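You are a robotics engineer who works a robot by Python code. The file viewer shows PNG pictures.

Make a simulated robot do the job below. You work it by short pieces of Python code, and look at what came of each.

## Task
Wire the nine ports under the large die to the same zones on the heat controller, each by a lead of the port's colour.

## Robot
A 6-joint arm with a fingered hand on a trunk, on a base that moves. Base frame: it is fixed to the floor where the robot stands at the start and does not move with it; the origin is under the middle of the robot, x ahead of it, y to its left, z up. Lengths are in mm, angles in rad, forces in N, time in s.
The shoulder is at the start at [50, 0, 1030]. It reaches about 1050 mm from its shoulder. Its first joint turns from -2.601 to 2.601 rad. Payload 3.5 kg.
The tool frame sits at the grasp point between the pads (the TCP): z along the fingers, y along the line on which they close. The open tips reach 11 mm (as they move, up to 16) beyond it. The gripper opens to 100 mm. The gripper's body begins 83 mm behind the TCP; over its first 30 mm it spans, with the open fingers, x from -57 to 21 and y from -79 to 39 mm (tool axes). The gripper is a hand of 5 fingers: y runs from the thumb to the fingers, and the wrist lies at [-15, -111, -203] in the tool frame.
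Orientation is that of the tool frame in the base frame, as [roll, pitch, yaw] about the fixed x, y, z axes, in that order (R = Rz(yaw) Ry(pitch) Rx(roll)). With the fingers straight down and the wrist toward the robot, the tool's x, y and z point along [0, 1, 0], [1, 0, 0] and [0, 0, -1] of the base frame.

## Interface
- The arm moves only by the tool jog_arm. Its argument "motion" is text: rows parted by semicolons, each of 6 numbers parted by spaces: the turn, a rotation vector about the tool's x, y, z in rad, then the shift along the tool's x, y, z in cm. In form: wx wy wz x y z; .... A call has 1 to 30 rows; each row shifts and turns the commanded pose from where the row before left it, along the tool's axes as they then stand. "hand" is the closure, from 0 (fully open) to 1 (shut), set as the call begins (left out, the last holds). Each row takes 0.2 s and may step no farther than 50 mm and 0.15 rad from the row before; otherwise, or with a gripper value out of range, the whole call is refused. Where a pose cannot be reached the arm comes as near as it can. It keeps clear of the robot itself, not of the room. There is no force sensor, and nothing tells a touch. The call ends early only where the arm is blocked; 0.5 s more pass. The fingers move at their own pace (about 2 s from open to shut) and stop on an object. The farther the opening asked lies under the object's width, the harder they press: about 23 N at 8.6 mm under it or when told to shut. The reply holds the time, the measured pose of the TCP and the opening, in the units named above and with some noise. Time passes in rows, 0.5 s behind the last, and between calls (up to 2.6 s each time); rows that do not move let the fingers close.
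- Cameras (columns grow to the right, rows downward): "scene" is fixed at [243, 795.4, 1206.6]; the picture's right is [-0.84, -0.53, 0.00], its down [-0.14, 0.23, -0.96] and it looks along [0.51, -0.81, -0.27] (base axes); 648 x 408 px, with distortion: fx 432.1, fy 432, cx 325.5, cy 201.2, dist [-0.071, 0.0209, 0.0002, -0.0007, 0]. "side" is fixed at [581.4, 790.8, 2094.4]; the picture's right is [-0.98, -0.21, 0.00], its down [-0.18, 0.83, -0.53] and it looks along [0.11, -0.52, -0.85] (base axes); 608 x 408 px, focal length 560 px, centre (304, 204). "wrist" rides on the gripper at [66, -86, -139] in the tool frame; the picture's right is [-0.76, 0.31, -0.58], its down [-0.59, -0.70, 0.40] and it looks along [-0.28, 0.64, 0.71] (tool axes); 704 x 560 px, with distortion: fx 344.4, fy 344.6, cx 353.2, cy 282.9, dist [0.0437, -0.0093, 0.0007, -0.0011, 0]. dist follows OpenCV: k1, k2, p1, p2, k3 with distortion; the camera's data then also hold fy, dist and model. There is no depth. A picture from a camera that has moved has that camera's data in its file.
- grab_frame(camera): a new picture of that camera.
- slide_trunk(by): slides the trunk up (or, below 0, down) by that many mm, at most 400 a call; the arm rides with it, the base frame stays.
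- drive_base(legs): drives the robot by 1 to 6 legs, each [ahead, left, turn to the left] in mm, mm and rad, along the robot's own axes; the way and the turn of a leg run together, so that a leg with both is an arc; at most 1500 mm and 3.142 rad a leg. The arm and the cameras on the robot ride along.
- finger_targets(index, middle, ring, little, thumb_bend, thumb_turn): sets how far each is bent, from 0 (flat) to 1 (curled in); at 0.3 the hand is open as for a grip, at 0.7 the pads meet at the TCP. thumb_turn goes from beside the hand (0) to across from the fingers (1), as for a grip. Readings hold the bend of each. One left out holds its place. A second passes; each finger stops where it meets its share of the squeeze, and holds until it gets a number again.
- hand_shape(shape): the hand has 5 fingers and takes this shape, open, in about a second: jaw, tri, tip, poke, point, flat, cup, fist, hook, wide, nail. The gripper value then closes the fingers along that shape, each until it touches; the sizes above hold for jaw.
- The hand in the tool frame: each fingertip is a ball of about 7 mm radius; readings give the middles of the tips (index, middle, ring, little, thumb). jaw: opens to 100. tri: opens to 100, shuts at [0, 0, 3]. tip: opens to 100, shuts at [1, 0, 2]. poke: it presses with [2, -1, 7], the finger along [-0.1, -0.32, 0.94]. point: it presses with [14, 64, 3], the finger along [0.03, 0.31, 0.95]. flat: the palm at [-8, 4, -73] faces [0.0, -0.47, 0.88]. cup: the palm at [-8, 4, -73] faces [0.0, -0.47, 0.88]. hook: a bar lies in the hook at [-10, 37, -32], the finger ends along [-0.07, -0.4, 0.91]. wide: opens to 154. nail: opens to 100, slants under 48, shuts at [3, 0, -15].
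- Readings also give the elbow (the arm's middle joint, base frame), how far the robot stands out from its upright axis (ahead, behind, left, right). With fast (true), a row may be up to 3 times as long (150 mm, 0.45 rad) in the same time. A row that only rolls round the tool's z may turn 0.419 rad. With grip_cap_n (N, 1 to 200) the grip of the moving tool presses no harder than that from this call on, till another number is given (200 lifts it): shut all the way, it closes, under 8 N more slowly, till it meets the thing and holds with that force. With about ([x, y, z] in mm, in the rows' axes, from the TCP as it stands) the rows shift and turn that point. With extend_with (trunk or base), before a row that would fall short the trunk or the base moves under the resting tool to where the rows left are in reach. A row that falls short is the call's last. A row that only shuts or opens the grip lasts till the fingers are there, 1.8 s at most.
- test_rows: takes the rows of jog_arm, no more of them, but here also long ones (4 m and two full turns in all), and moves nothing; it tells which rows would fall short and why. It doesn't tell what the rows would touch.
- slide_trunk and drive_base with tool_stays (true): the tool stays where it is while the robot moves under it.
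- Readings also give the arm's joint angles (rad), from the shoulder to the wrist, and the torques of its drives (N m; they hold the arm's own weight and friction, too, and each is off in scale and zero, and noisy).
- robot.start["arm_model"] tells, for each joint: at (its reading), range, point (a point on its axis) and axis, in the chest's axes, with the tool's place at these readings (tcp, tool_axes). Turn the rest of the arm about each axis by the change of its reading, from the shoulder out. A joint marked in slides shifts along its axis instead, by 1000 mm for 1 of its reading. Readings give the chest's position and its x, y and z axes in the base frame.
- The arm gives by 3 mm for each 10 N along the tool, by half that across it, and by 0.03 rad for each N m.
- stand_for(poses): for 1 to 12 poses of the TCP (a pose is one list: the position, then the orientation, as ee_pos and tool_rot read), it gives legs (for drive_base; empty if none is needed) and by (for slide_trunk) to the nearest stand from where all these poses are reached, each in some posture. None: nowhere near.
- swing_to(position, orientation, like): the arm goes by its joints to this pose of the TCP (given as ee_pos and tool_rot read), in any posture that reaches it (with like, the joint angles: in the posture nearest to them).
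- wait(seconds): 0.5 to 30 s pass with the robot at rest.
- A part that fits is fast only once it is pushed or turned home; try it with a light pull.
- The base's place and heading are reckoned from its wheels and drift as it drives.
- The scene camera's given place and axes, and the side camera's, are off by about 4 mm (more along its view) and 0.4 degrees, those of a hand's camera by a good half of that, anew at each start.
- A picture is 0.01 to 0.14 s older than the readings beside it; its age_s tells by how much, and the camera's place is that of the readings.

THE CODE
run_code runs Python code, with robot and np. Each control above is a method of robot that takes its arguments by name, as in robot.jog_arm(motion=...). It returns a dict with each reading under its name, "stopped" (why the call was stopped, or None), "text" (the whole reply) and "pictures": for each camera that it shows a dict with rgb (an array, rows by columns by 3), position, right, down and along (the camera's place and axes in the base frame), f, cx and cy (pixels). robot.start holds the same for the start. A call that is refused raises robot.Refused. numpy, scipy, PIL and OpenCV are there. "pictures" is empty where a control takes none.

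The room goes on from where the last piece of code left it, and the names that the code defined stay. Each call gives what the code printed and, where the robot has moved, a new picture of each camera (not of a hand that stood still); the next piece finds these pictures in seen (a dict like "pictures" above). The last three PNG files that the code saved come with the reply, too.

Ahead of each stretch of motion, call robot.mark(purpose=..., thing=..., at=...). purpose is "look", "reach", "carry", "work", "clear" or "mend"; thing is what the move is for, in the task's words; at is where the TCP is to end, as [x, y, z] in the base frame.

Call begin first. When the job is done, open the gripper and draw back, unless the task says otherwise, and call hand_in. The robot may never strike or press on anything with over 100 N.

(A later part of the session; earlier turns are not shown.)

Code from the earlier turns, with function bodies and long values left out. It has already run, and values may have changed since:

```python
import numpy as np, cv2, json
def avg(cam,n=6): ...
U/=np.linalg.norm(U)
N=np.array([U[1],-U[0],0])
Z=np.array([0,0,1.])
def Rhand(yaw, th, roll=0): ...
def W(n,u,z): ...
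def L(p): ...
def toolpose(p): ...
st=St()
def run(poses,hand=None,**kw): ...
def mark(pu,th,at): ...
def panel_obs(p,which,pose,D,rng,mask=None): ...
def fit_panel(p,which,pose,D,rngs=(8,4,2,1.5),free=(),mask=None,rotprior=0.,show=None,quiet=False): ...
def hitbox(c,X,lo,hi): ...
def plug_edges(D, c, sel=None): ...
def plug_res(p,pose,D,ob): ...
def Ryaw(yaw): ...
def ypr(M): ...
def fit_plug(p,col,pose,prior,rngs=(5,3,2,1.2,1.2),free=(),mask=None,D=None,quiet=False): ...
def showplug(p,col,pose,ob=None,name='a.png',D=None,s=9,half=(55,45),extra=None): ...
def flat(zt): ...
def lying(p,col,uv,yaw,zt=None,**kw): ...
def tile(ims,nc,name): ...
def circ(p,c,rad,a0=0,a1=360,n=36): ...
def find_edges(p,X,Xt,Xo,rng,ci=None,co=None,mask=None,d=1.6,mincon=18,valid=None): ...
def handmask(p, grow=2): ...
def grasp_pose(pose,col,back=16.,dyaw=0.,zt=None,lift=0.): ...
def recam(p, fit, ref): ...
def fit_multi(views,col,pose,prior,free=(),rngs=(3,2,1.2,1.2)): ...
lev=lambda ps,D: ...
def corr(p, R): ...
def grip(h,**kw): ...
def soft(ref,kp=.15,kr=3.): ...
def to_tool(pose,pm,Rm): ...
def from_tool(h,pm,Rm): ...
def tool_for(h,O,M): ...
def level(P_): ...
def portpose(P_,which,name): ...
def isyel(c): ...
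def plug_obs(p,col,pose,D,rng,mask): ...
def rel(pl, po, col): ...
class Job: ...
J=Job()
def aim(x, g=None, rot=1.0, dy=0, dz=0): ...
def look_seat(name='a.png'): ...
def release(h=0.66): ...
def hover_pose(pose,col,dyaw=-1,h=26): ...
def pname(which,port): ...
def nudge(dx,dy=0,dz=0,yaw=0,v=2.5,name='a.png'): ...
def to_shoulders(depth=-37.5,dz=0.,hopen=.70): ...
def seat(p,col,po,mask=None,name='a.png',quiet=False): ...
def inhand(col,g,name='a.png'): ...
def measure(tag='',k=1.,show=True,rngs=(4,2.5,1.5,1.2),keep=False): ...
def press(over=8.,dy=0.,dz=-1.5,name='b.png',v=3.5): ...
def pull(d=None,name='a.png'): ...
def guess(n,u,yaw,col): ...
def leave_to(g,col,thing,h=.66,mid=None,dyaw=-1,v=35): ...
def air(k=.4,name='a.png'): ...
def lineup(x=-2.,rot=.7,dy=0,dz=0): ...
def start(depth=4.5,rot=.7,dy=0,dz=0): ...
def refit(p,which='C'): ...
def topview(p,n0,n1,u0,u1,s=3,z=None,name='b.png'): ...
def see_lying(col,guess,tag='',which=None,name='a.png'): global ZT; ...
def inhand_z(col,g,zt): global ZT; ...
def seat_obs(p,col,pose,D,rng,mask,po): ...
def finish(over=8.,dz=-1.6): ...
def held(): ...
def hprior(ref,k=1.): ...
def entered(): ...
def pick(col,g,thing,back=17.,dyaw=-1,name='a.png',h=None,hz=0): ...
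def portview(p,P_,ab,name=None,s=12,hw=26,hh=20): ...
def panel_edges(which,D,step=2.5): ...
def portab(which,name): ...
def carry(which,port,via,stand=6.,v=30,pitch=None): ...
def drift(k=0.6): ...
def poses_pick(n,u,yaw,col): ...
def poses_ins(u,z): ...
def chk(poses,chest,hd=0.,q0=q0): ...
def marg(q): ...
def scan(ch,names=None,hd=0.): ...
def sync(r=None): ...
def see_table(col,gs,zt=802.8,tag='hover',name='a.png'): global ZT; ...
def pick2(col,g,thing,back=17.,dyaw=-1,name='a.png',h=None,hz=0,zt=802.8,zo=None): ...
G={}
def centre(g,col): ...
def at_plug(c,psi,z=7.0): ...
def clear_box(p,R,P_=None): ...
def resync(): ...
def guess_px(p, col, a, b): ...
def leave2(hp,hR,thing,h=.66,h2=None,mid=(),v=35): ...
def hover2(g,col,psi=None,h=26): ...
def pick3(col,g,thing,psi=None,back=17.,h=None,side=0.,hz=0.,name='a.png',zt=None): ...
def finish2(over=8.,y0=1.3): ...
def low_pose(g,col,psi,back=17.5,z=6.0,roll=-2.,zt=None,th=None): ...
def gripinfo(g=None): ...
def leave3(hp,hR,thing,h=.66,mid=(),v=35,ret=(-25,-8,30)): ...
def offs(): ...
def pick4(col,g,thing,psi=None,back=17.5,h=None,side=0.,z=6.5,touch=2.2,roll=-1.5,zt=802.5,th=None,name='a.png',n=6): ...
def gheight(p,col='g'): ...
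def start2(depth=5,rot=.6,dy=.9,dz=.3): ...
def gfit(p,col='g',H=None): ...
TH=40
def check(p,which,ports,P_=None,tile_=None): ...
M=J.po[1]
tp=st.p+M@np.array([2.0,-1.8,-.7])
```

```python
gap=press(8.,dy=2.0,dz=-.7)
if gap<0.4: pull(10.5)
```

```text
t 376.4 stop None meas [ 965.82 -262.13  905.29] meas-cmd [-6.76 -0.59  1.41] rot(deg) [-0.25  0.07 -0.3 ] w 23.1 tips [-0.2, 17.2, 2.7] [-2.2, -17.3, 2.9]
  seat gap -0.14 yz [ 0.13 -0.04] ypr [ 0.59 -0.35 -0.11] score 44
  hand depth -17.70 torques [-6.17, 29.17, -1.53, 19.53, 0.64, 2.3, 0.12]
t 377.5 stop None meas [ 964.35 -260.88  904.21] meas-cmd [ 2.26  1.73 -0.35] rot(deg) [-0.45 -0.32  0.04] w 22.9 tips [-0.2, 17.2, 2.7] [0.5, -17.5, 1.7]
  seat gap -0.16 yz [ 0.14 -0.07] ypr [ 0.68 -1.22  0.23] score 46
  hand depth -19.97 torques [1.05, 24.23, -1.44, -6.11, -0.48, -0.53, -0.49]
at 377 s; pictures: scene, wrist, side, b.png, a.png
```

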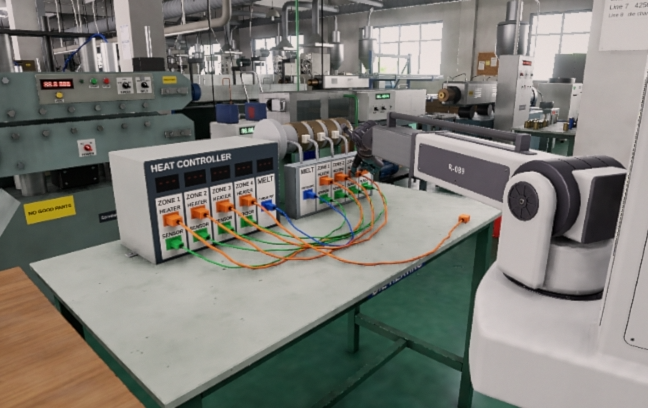

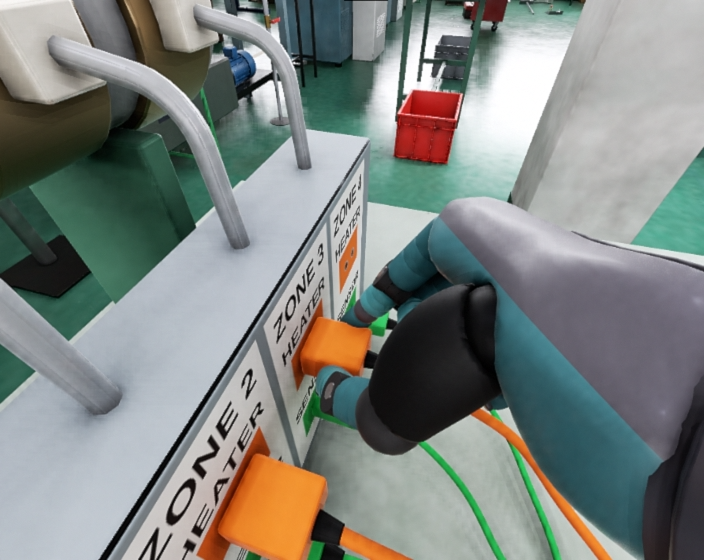

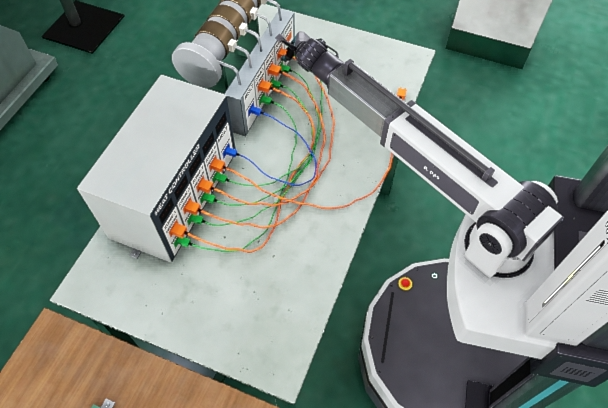

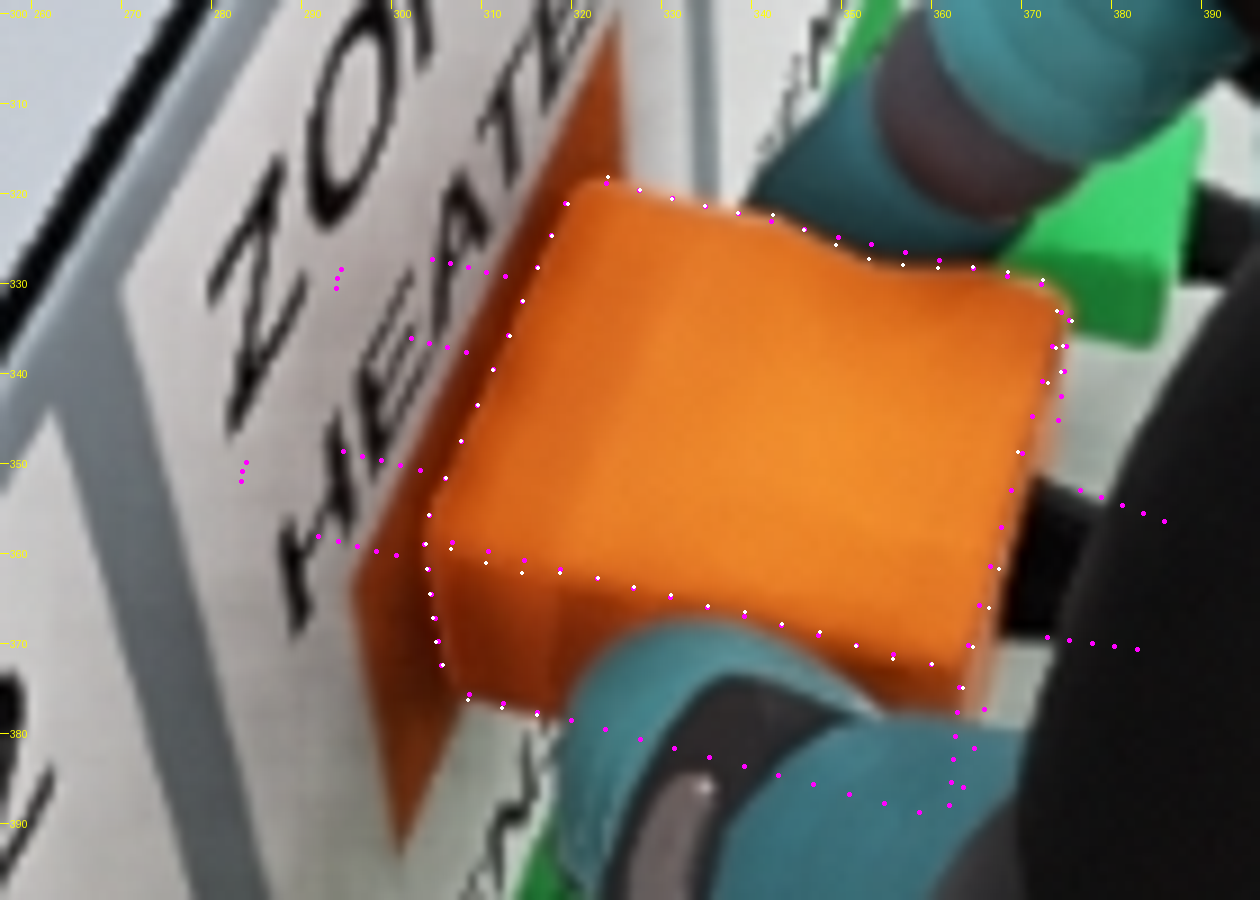

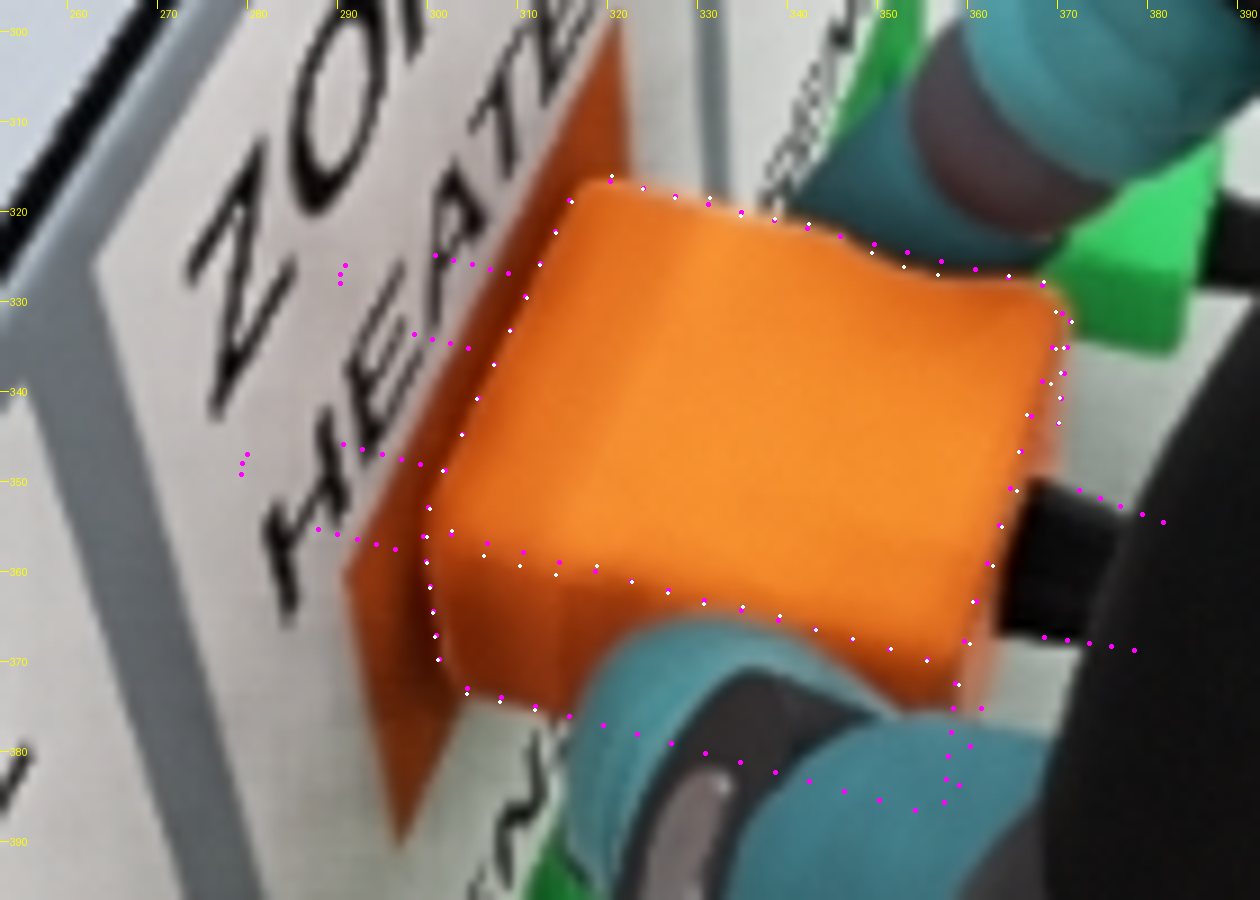

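```python
ps=avg('side')
topview(ps,540,1000,-420,420,s=2,z=802.8,name='c.png')
topview(ps,560,700,-400,-260,s=8,z=815,name='b.png')
g=guess(612,-329,-84,'o');print(L(g[0]),ypr(g[1]))
print(L(G['o4'][0]),ypr(G['o4'][1]))
hp,hR=hover2(g,'o');print(L(hp),clear_box(hp,hR))
```

```text
[ 613.57 -343.92  810.7 ] [-84.   0.   0.]
[ 613.75 -344.27  811.2 ] [-83.97   0.    -0.  ]
[ 610.72 -316.38  838.58] {'cam': 268.4, 'wrist': 216.6, 'thumb': 304.0, 'base': 288.8, 'knuckle': 402.2}
at 377 s; pictures: c.png, b.png
```

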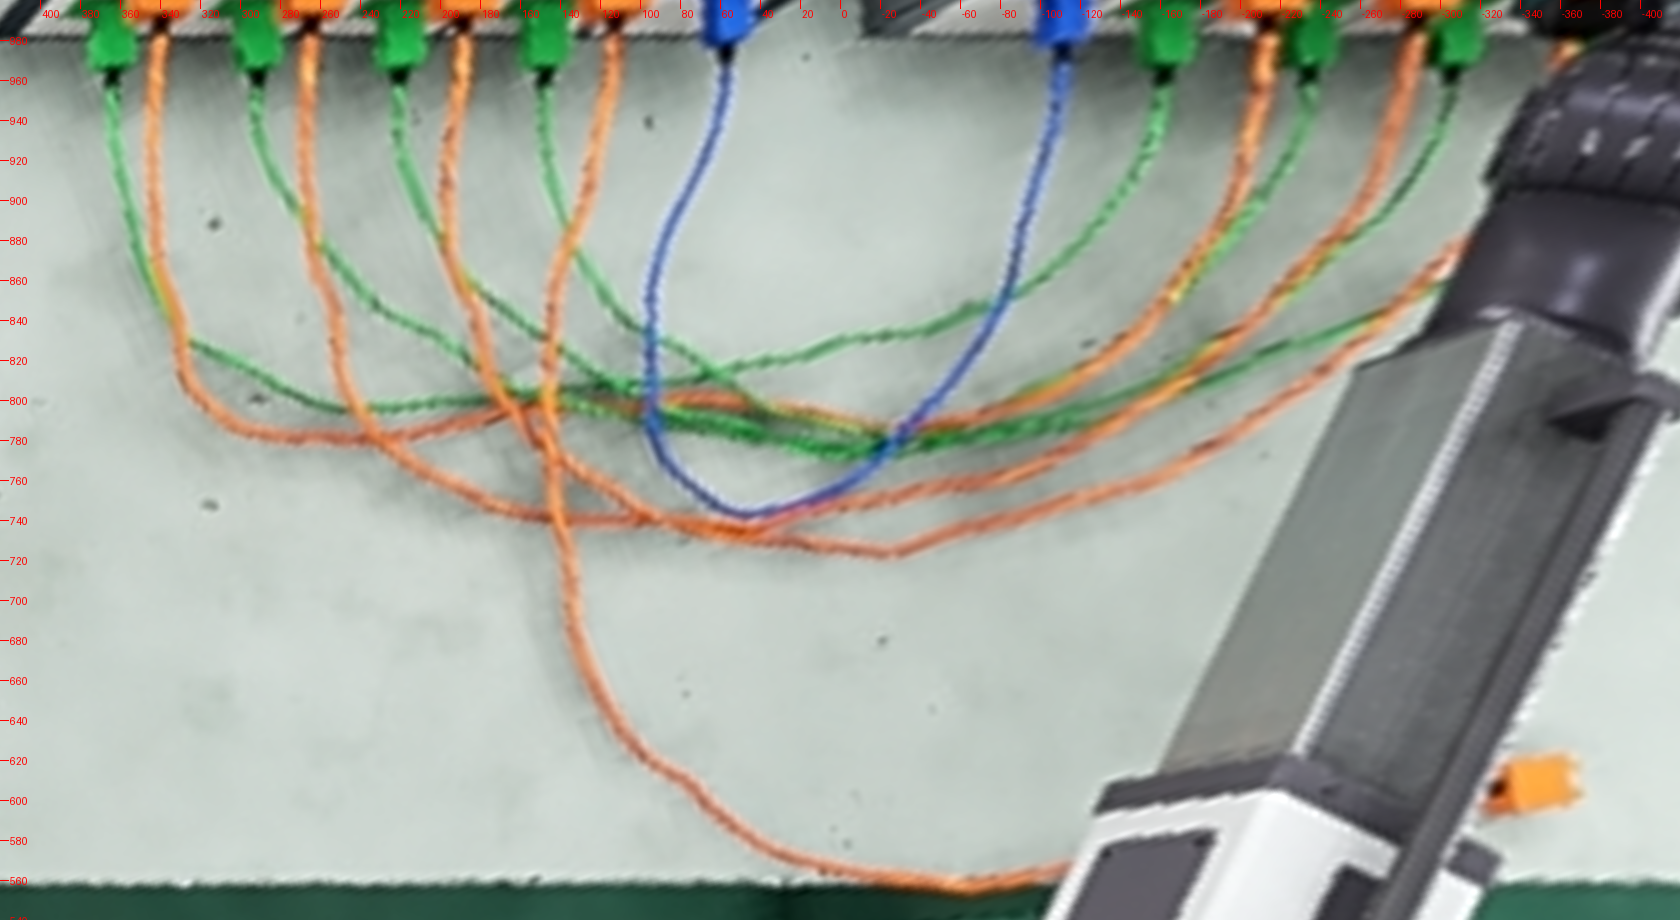

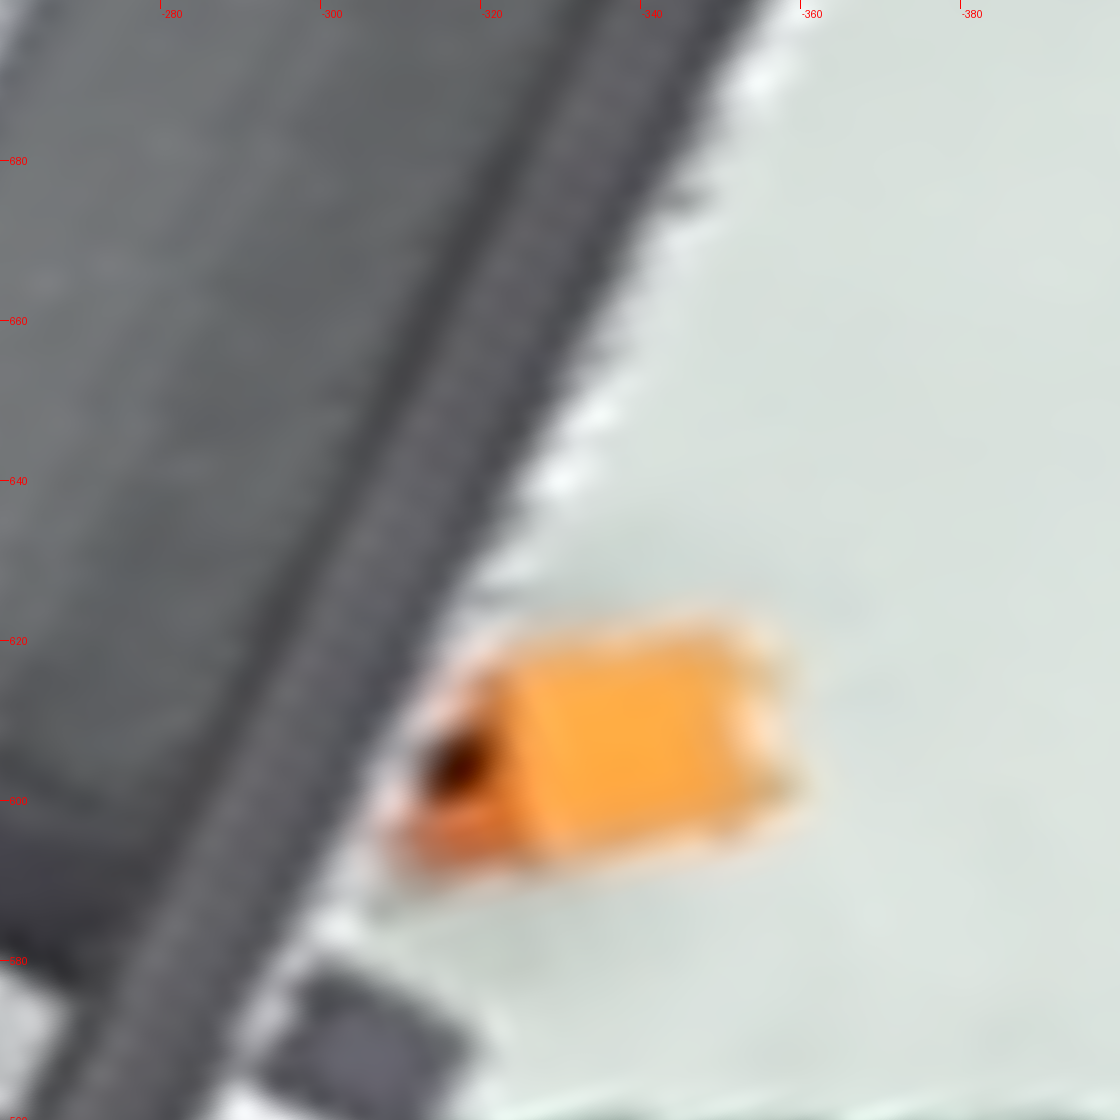

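```python
g=guess(610,-330,-82,'o'); hp,hR=hover2(g,'o')
leave3(hp,hR,'zone 4 heater lead, die-side plug',h=.62,mid=[(W(790,-295,925),Rhand(-45,TH))],ret=(-27,-3,30))
J.col='o'; g=see_table('o',g,802.5);print(L(g[0]),ypr(g[1]))
```

```text
t 379.0 stop None meas [ 961.49 -262.49  903.52] meas-cmd [-0.59  0.12 -1.04] rot(deg) [-0.38 -0.18 -0.05] w 40.6 tips [-0.2, 26.3, 4.4] [0.7, -28.1, 3.1]
t 382.6 stop None meas [ 607.65 -317.96  839.34] meas-cmd [-0.63 -0.53  0.76] rot(deg) [-0.5   0.15  0.21] w 39.6 tips [-0.2, 26.3, 4.4] [0.1, -27.3, 3.2]
plug o n 78 mad 0.17 front [ 611.24 -346.92  810.7 ] ypr [-82.98   0.     0.  ]
  free fit vs flat [13.35 -0.29 -0.61] [-0.19  0.48  0.01]
[ 611.24 -346.92  810.7 ] [-82.98   0.     0.  ]
at 383 s; pictures: scene, wrist, side, a.png
```

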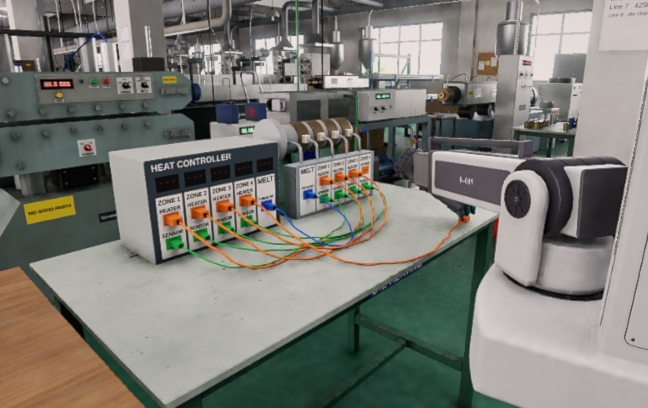

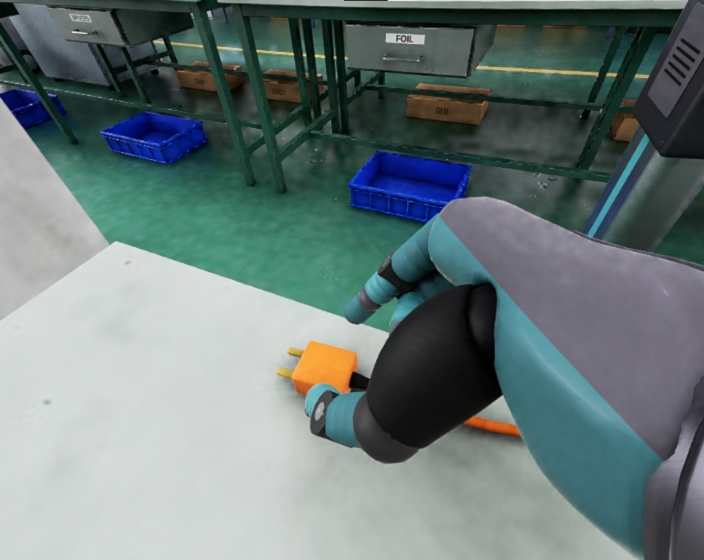

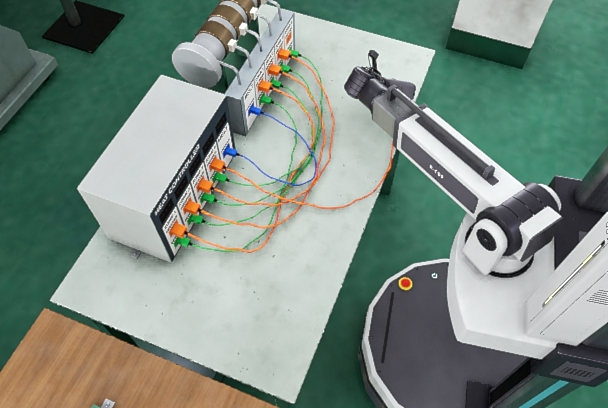

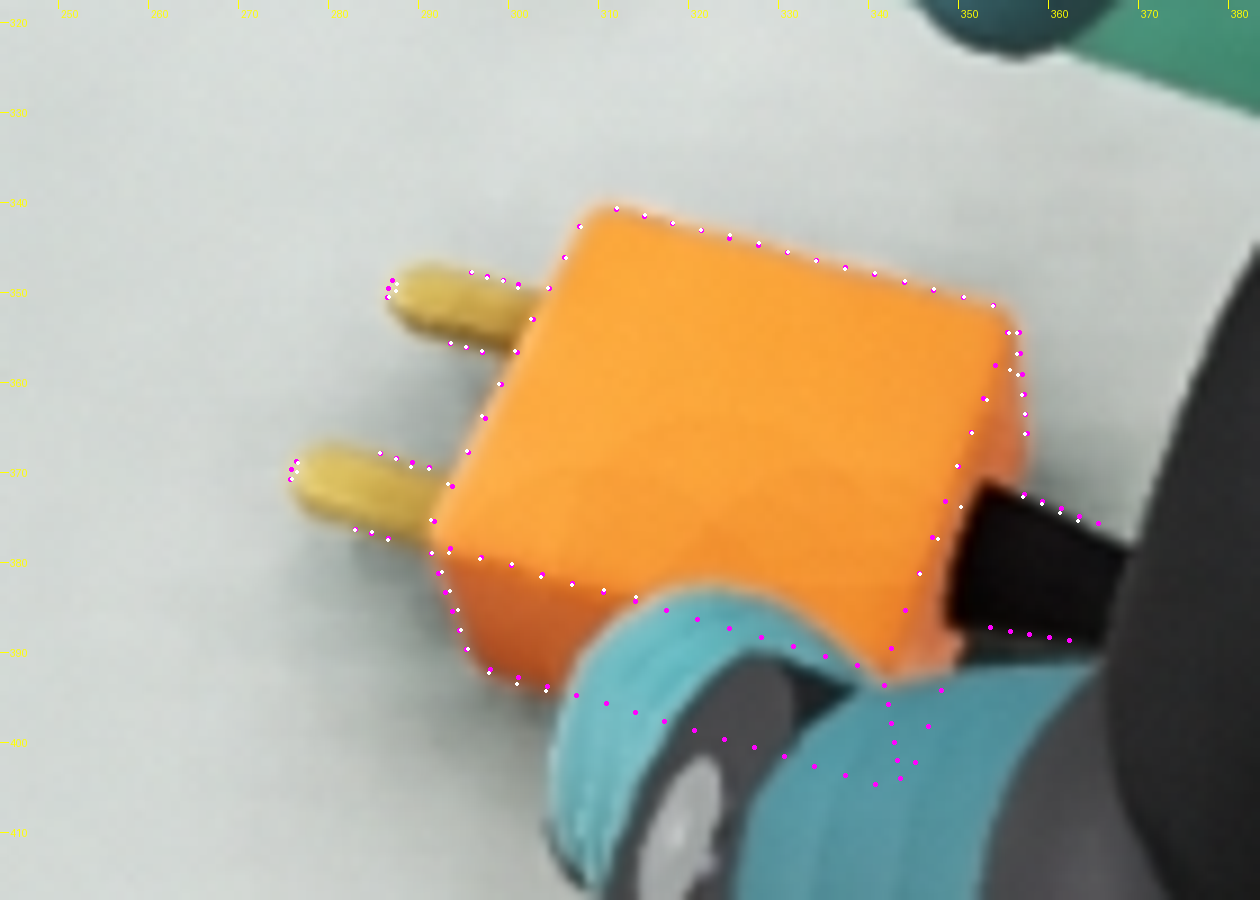

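```python
g1_=pick4('o',g,'zone 4 heater lead, die-side plug',z=7.0,touch=0,back=17.5,roll=-1,n=5,name='b.png')
```

```text
{'cam': 268.5, 'wrist': 218.8, 'thumb': 306.0, 'base': 290.8, 'knuckle': 403.8}
t 383.9 stop None meas [ 609.24 -326.45  811.73] meas-cmd [0.36 0.72 0.32] rot(deg) [ 0.18 -0.64 -0.34] w 40.1 tips [-0.2, 26.3, 4.4] [0.7, -25.8, 2.9]
[-0.01, 19.53, -1.75, -6.0, -0.38, -0.38, -0.35]
t 386.5 stop None meas [ 609.68 -326.31  811.72] meas-cmd [0.8  0.86 0.31] rot(deg) [ 0.16 -0.52 -0.38] w 19.9 tips [1.2, 16.6, 4.3] [2.5, -16.7, 3.8]
plug o n 79 mad 0.16 front [ 611.08 -345.93  810.7 ] ypr [-82.75   0.     0.  ]
  free fit vs flat [13.19 -0.15 -0.32] [-0.84  1.31  0.23]
  tips in plug frame [array([-16.4, -15.6,  -1.4]), array([-14.8,  17.6,  -0.4])]
  tips in plug frame [array([-16.2, -15.9,  -1.7]), array([-15.1,  17.4,  -0.8])]
  tip distance 33.3
  centre in tool [2.37 0.7  2.87] True
at 387 s; pictures: scene, wrist, side, b.png
```

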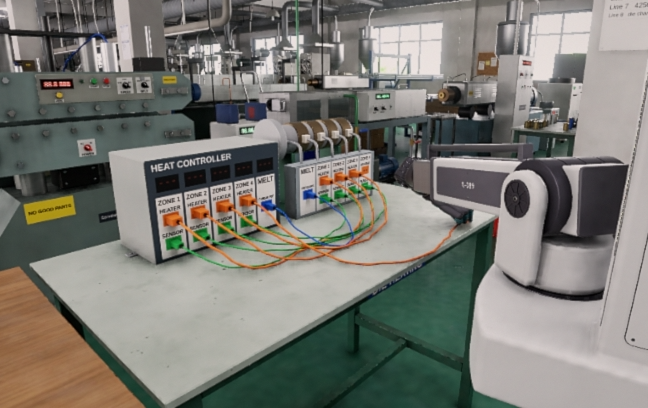

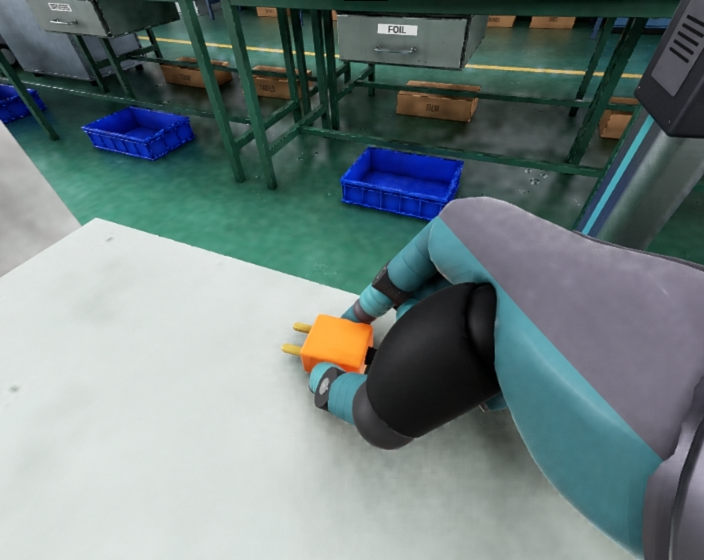

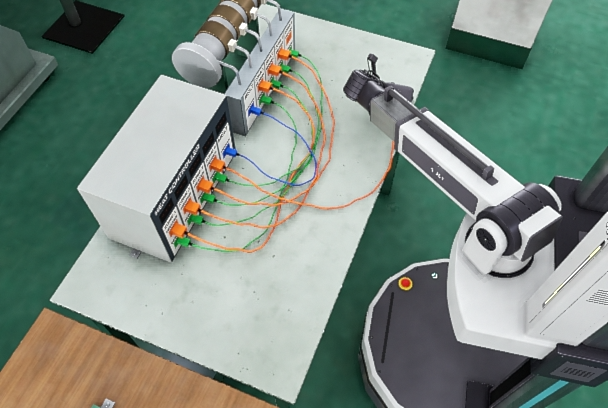

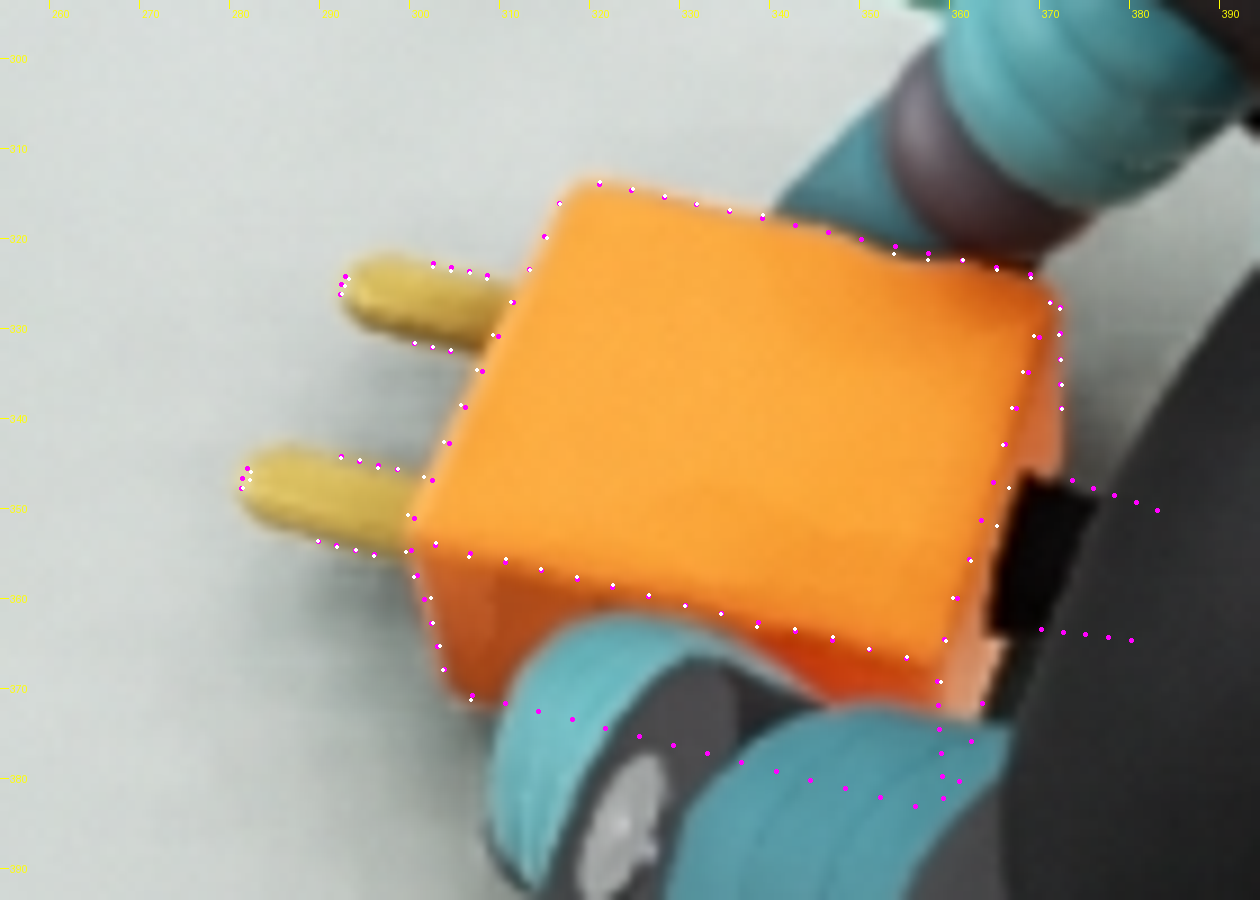

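```python
if held():
    J.H=to_tool(gfit(J.img,'o'),*toolpose(J.img))
    carry('D','H4',via=lambda tp,tR:[(st.p+42*Z+15*N-5*U,st.R),(W(735,-352,925),Rhand(-58,TH)),(W(860,-345,935),Rhand(-13,TH)),(tp-28*N+8*Z-3*U,tR)],stand=6.,v=32,pitch=3.5)
```

```text
tip distance 33.3
t 390.4 stop None meas [ 946.4  -332.12  897.17] meas-cmd [ 1.01 -0.24 -3.96] rot(deg) [-0.13  0.15  0.14] w 19.3 tips [0.2, 17.6, 4.3] [2.9, -18.5, 2.9]
panel D n 318 mad 0.11 O [981.73 -51.75 845.18] rot [ 0.16 -0.11  0.29]
  tip [-3.62 -1.07 -3.83] ypr [-2.34 -2.88  1.3 ] | free [-3.46 -1.4  -4.33] [-2.43 -2.99  1.56] | carried [-4.2  -0.1  -6.85] n 78
at 390 s; pictures: scene, wrist, side, a.png
```

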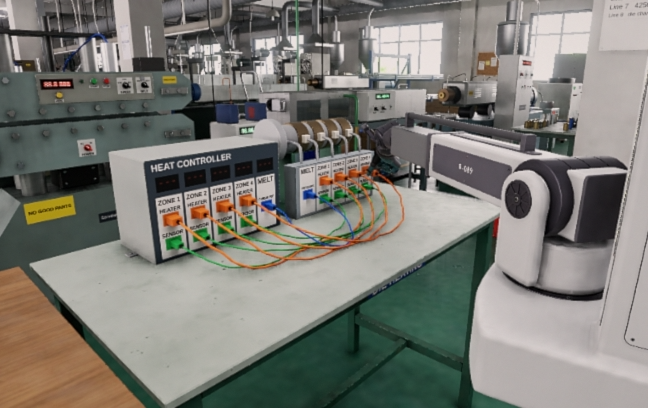

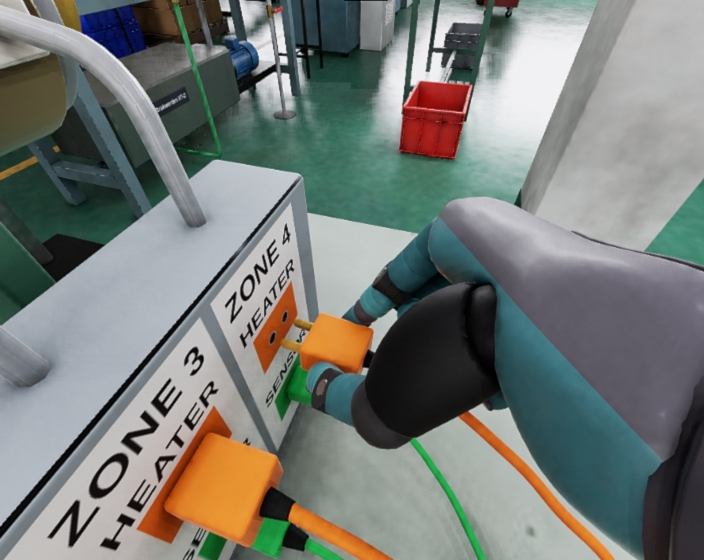

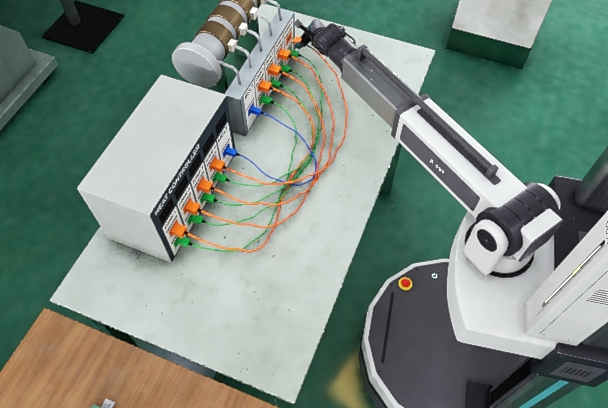

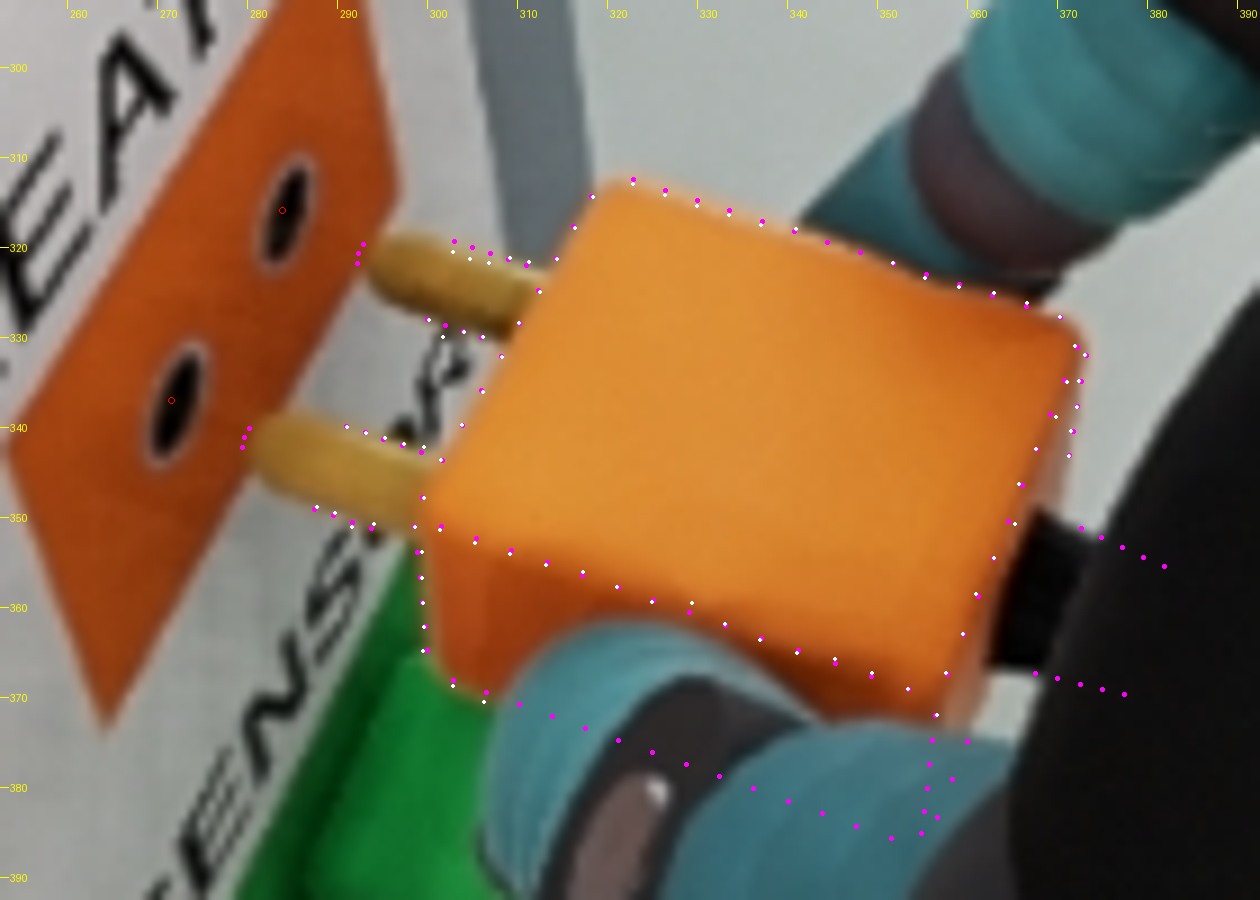

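```python
r=robot.grab_frame(camera='wrist');print(r['text'][:1500])
measure(keep=True)
```

```text
taken
panel D n 316 mad 0.11 O [981.71 -51.75 845.18] rot [ 0.16 -0.11  0.3 ]
  tip [-3.63 -0.94 -3.58] ypr [-2.04 -3.49  1.82] | free [-3.63 -0.91 -3.56] [-2.01 -3.61  2.12] | carried [-3.62 -1.07 -3.82] n 77
at 390 s; pictures: a.png
```

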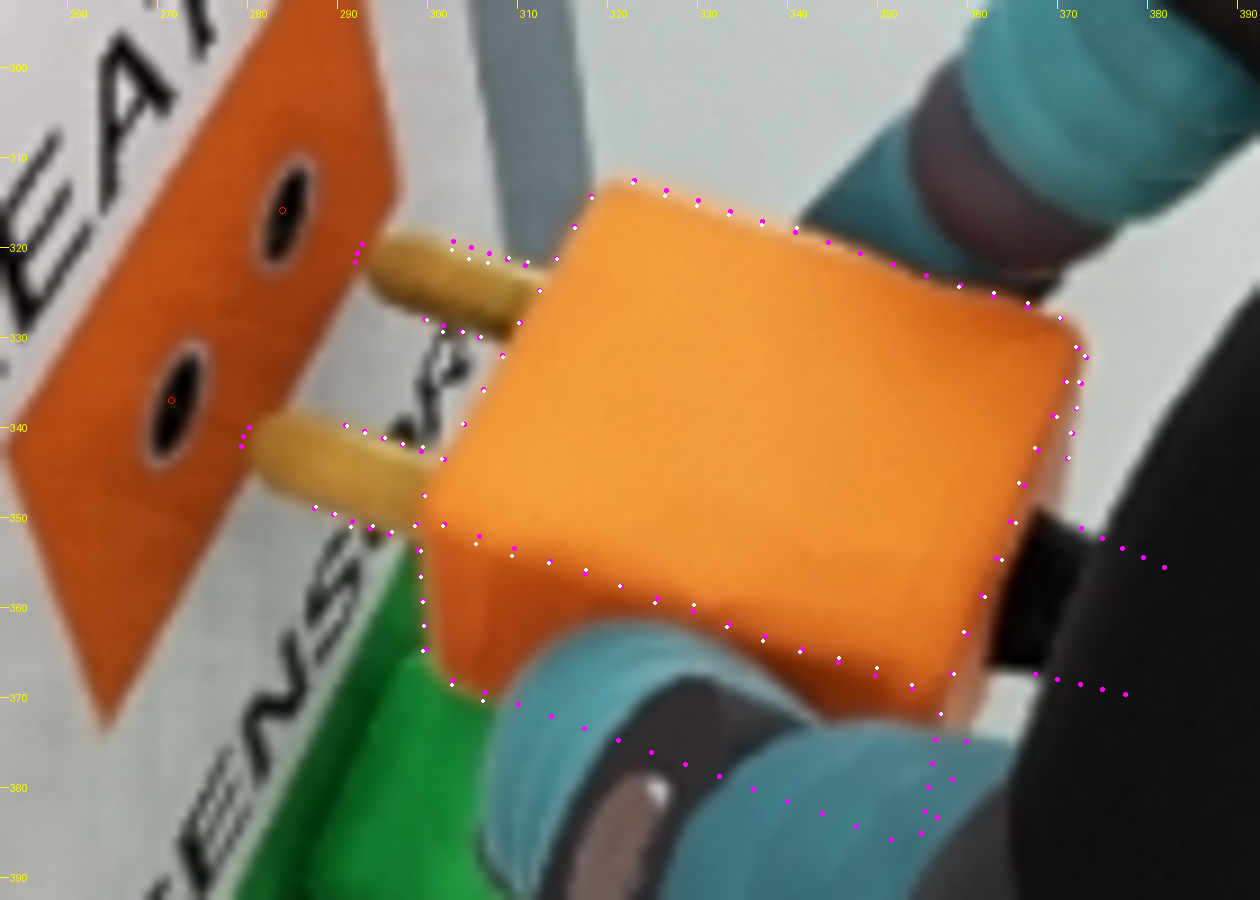

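```python
lineup(-2.5,rot=.7,dy=0,dz=-.5); J.H=to_tool(J.g,*toolpose(J.img));print(st.r['joint torques'])
```

```text
t 391.7 stop None meas [ 947.96 -330.92  901.8 ] meas-cmd [ 1.5   0.85 -3.83] rot(deg) [-0.05 -0.08  0.12] w 21.5 tips [0.2, 17.6, 4.3] [2.9, -18.5, 2.9]
panel D n 334 mad 0.12 O [982.36 -51.88 845.97] rot [ 0.17 -0.19  0.39]
  tip [-3.13  1.45 -1.38] ypr [-0.44 -0.59  0.66] | free [-3.11  1.41 -1.46] [-0.47 -0.55  0.72] | carried [-3.05  1.21 -1.  ] n 79
[0.0, 28.76, -1.44, -1.36, -0.37, 0.34, -0.23]
at 392 s; pictures: scene, wrist, side, a.png
```

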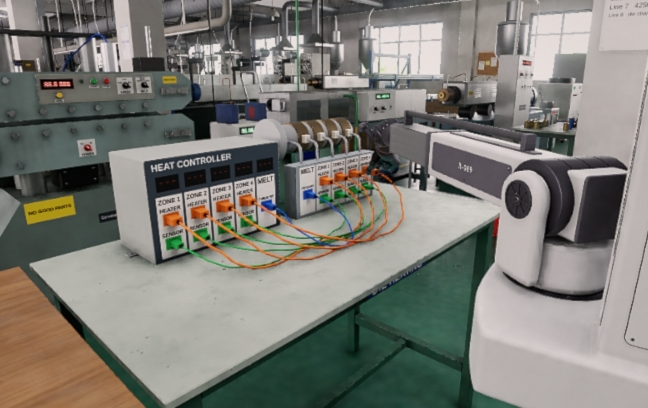

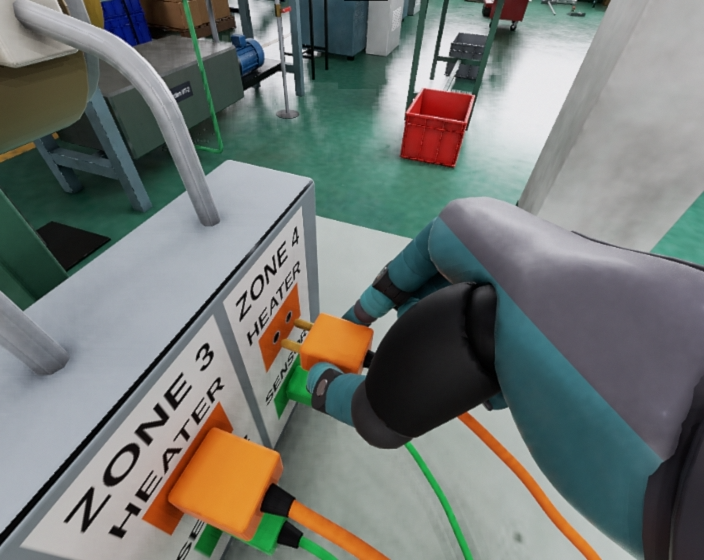

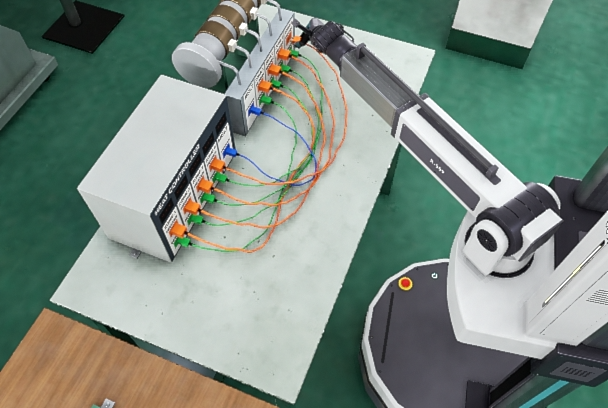

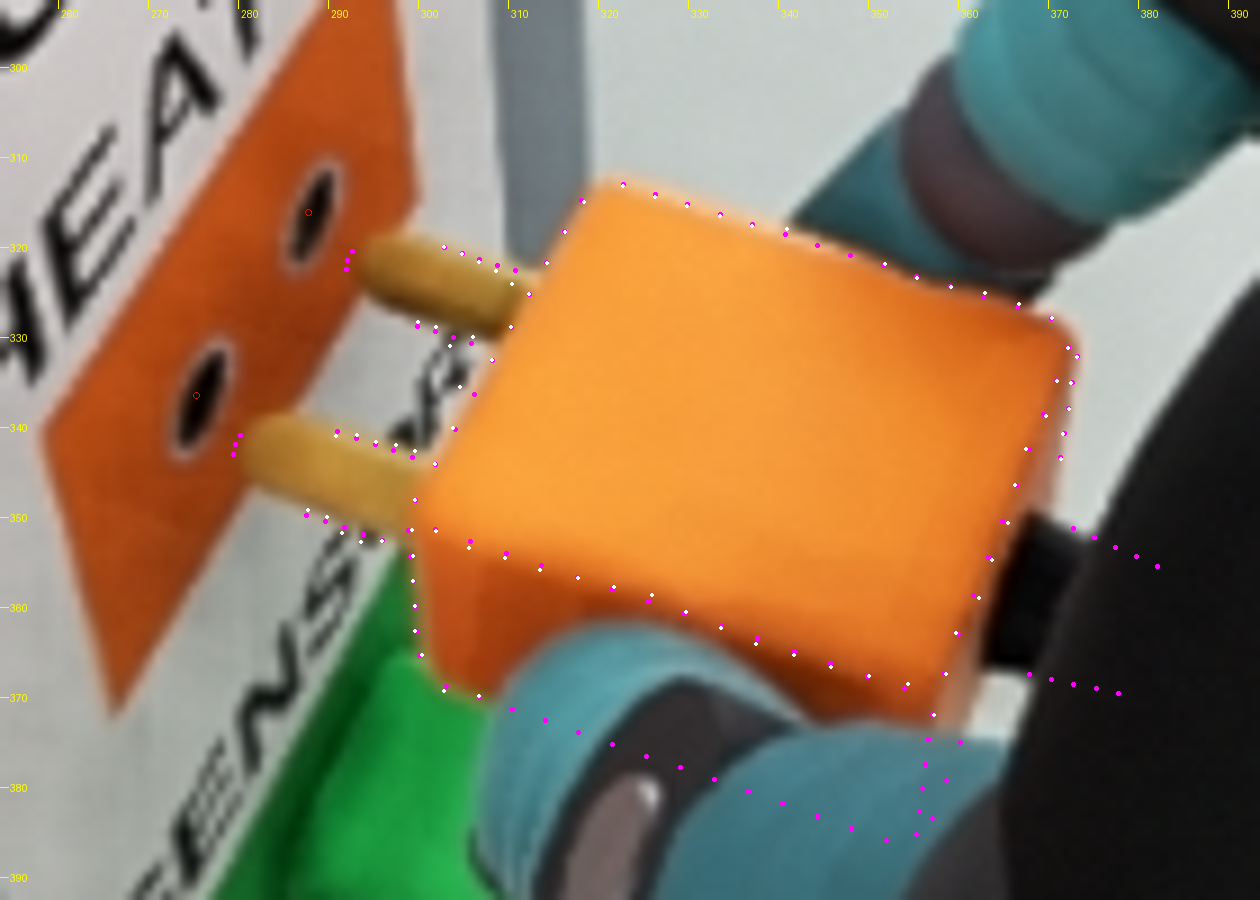

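```python
start2(5.3,rot=.7,dy=0.0,dz=.3);print(entered())
```

```text
t 393.2 stop None meas [ 955.12 -331.84  904.39] meas-cmd [ 0.23  1.51 -3.17] rot(deg) [-0.16  0.18  0.25] w 21.1 tips [0.2, 17.6, 4.3] [3.1, -17.1, 2.6]
[-1.24, 30.46, -1.76, 1.24, -0.3, 0.67, -0.17]
panel D n 305 mad 0.11 O [983.47 -51.29 845.5 ] rot [ 0.17 -0.23  0.36]
  tip [2.18 1.4  0.51] ypr [ 1.82  1.48 -0.81] | free [2.21 1.25 0.24] [ 1.8   1.67 -1.17] | carried [3.12 0.17 1.28] n 68
False
at 393 s; pictures: scene, wrist, side, a.png
```

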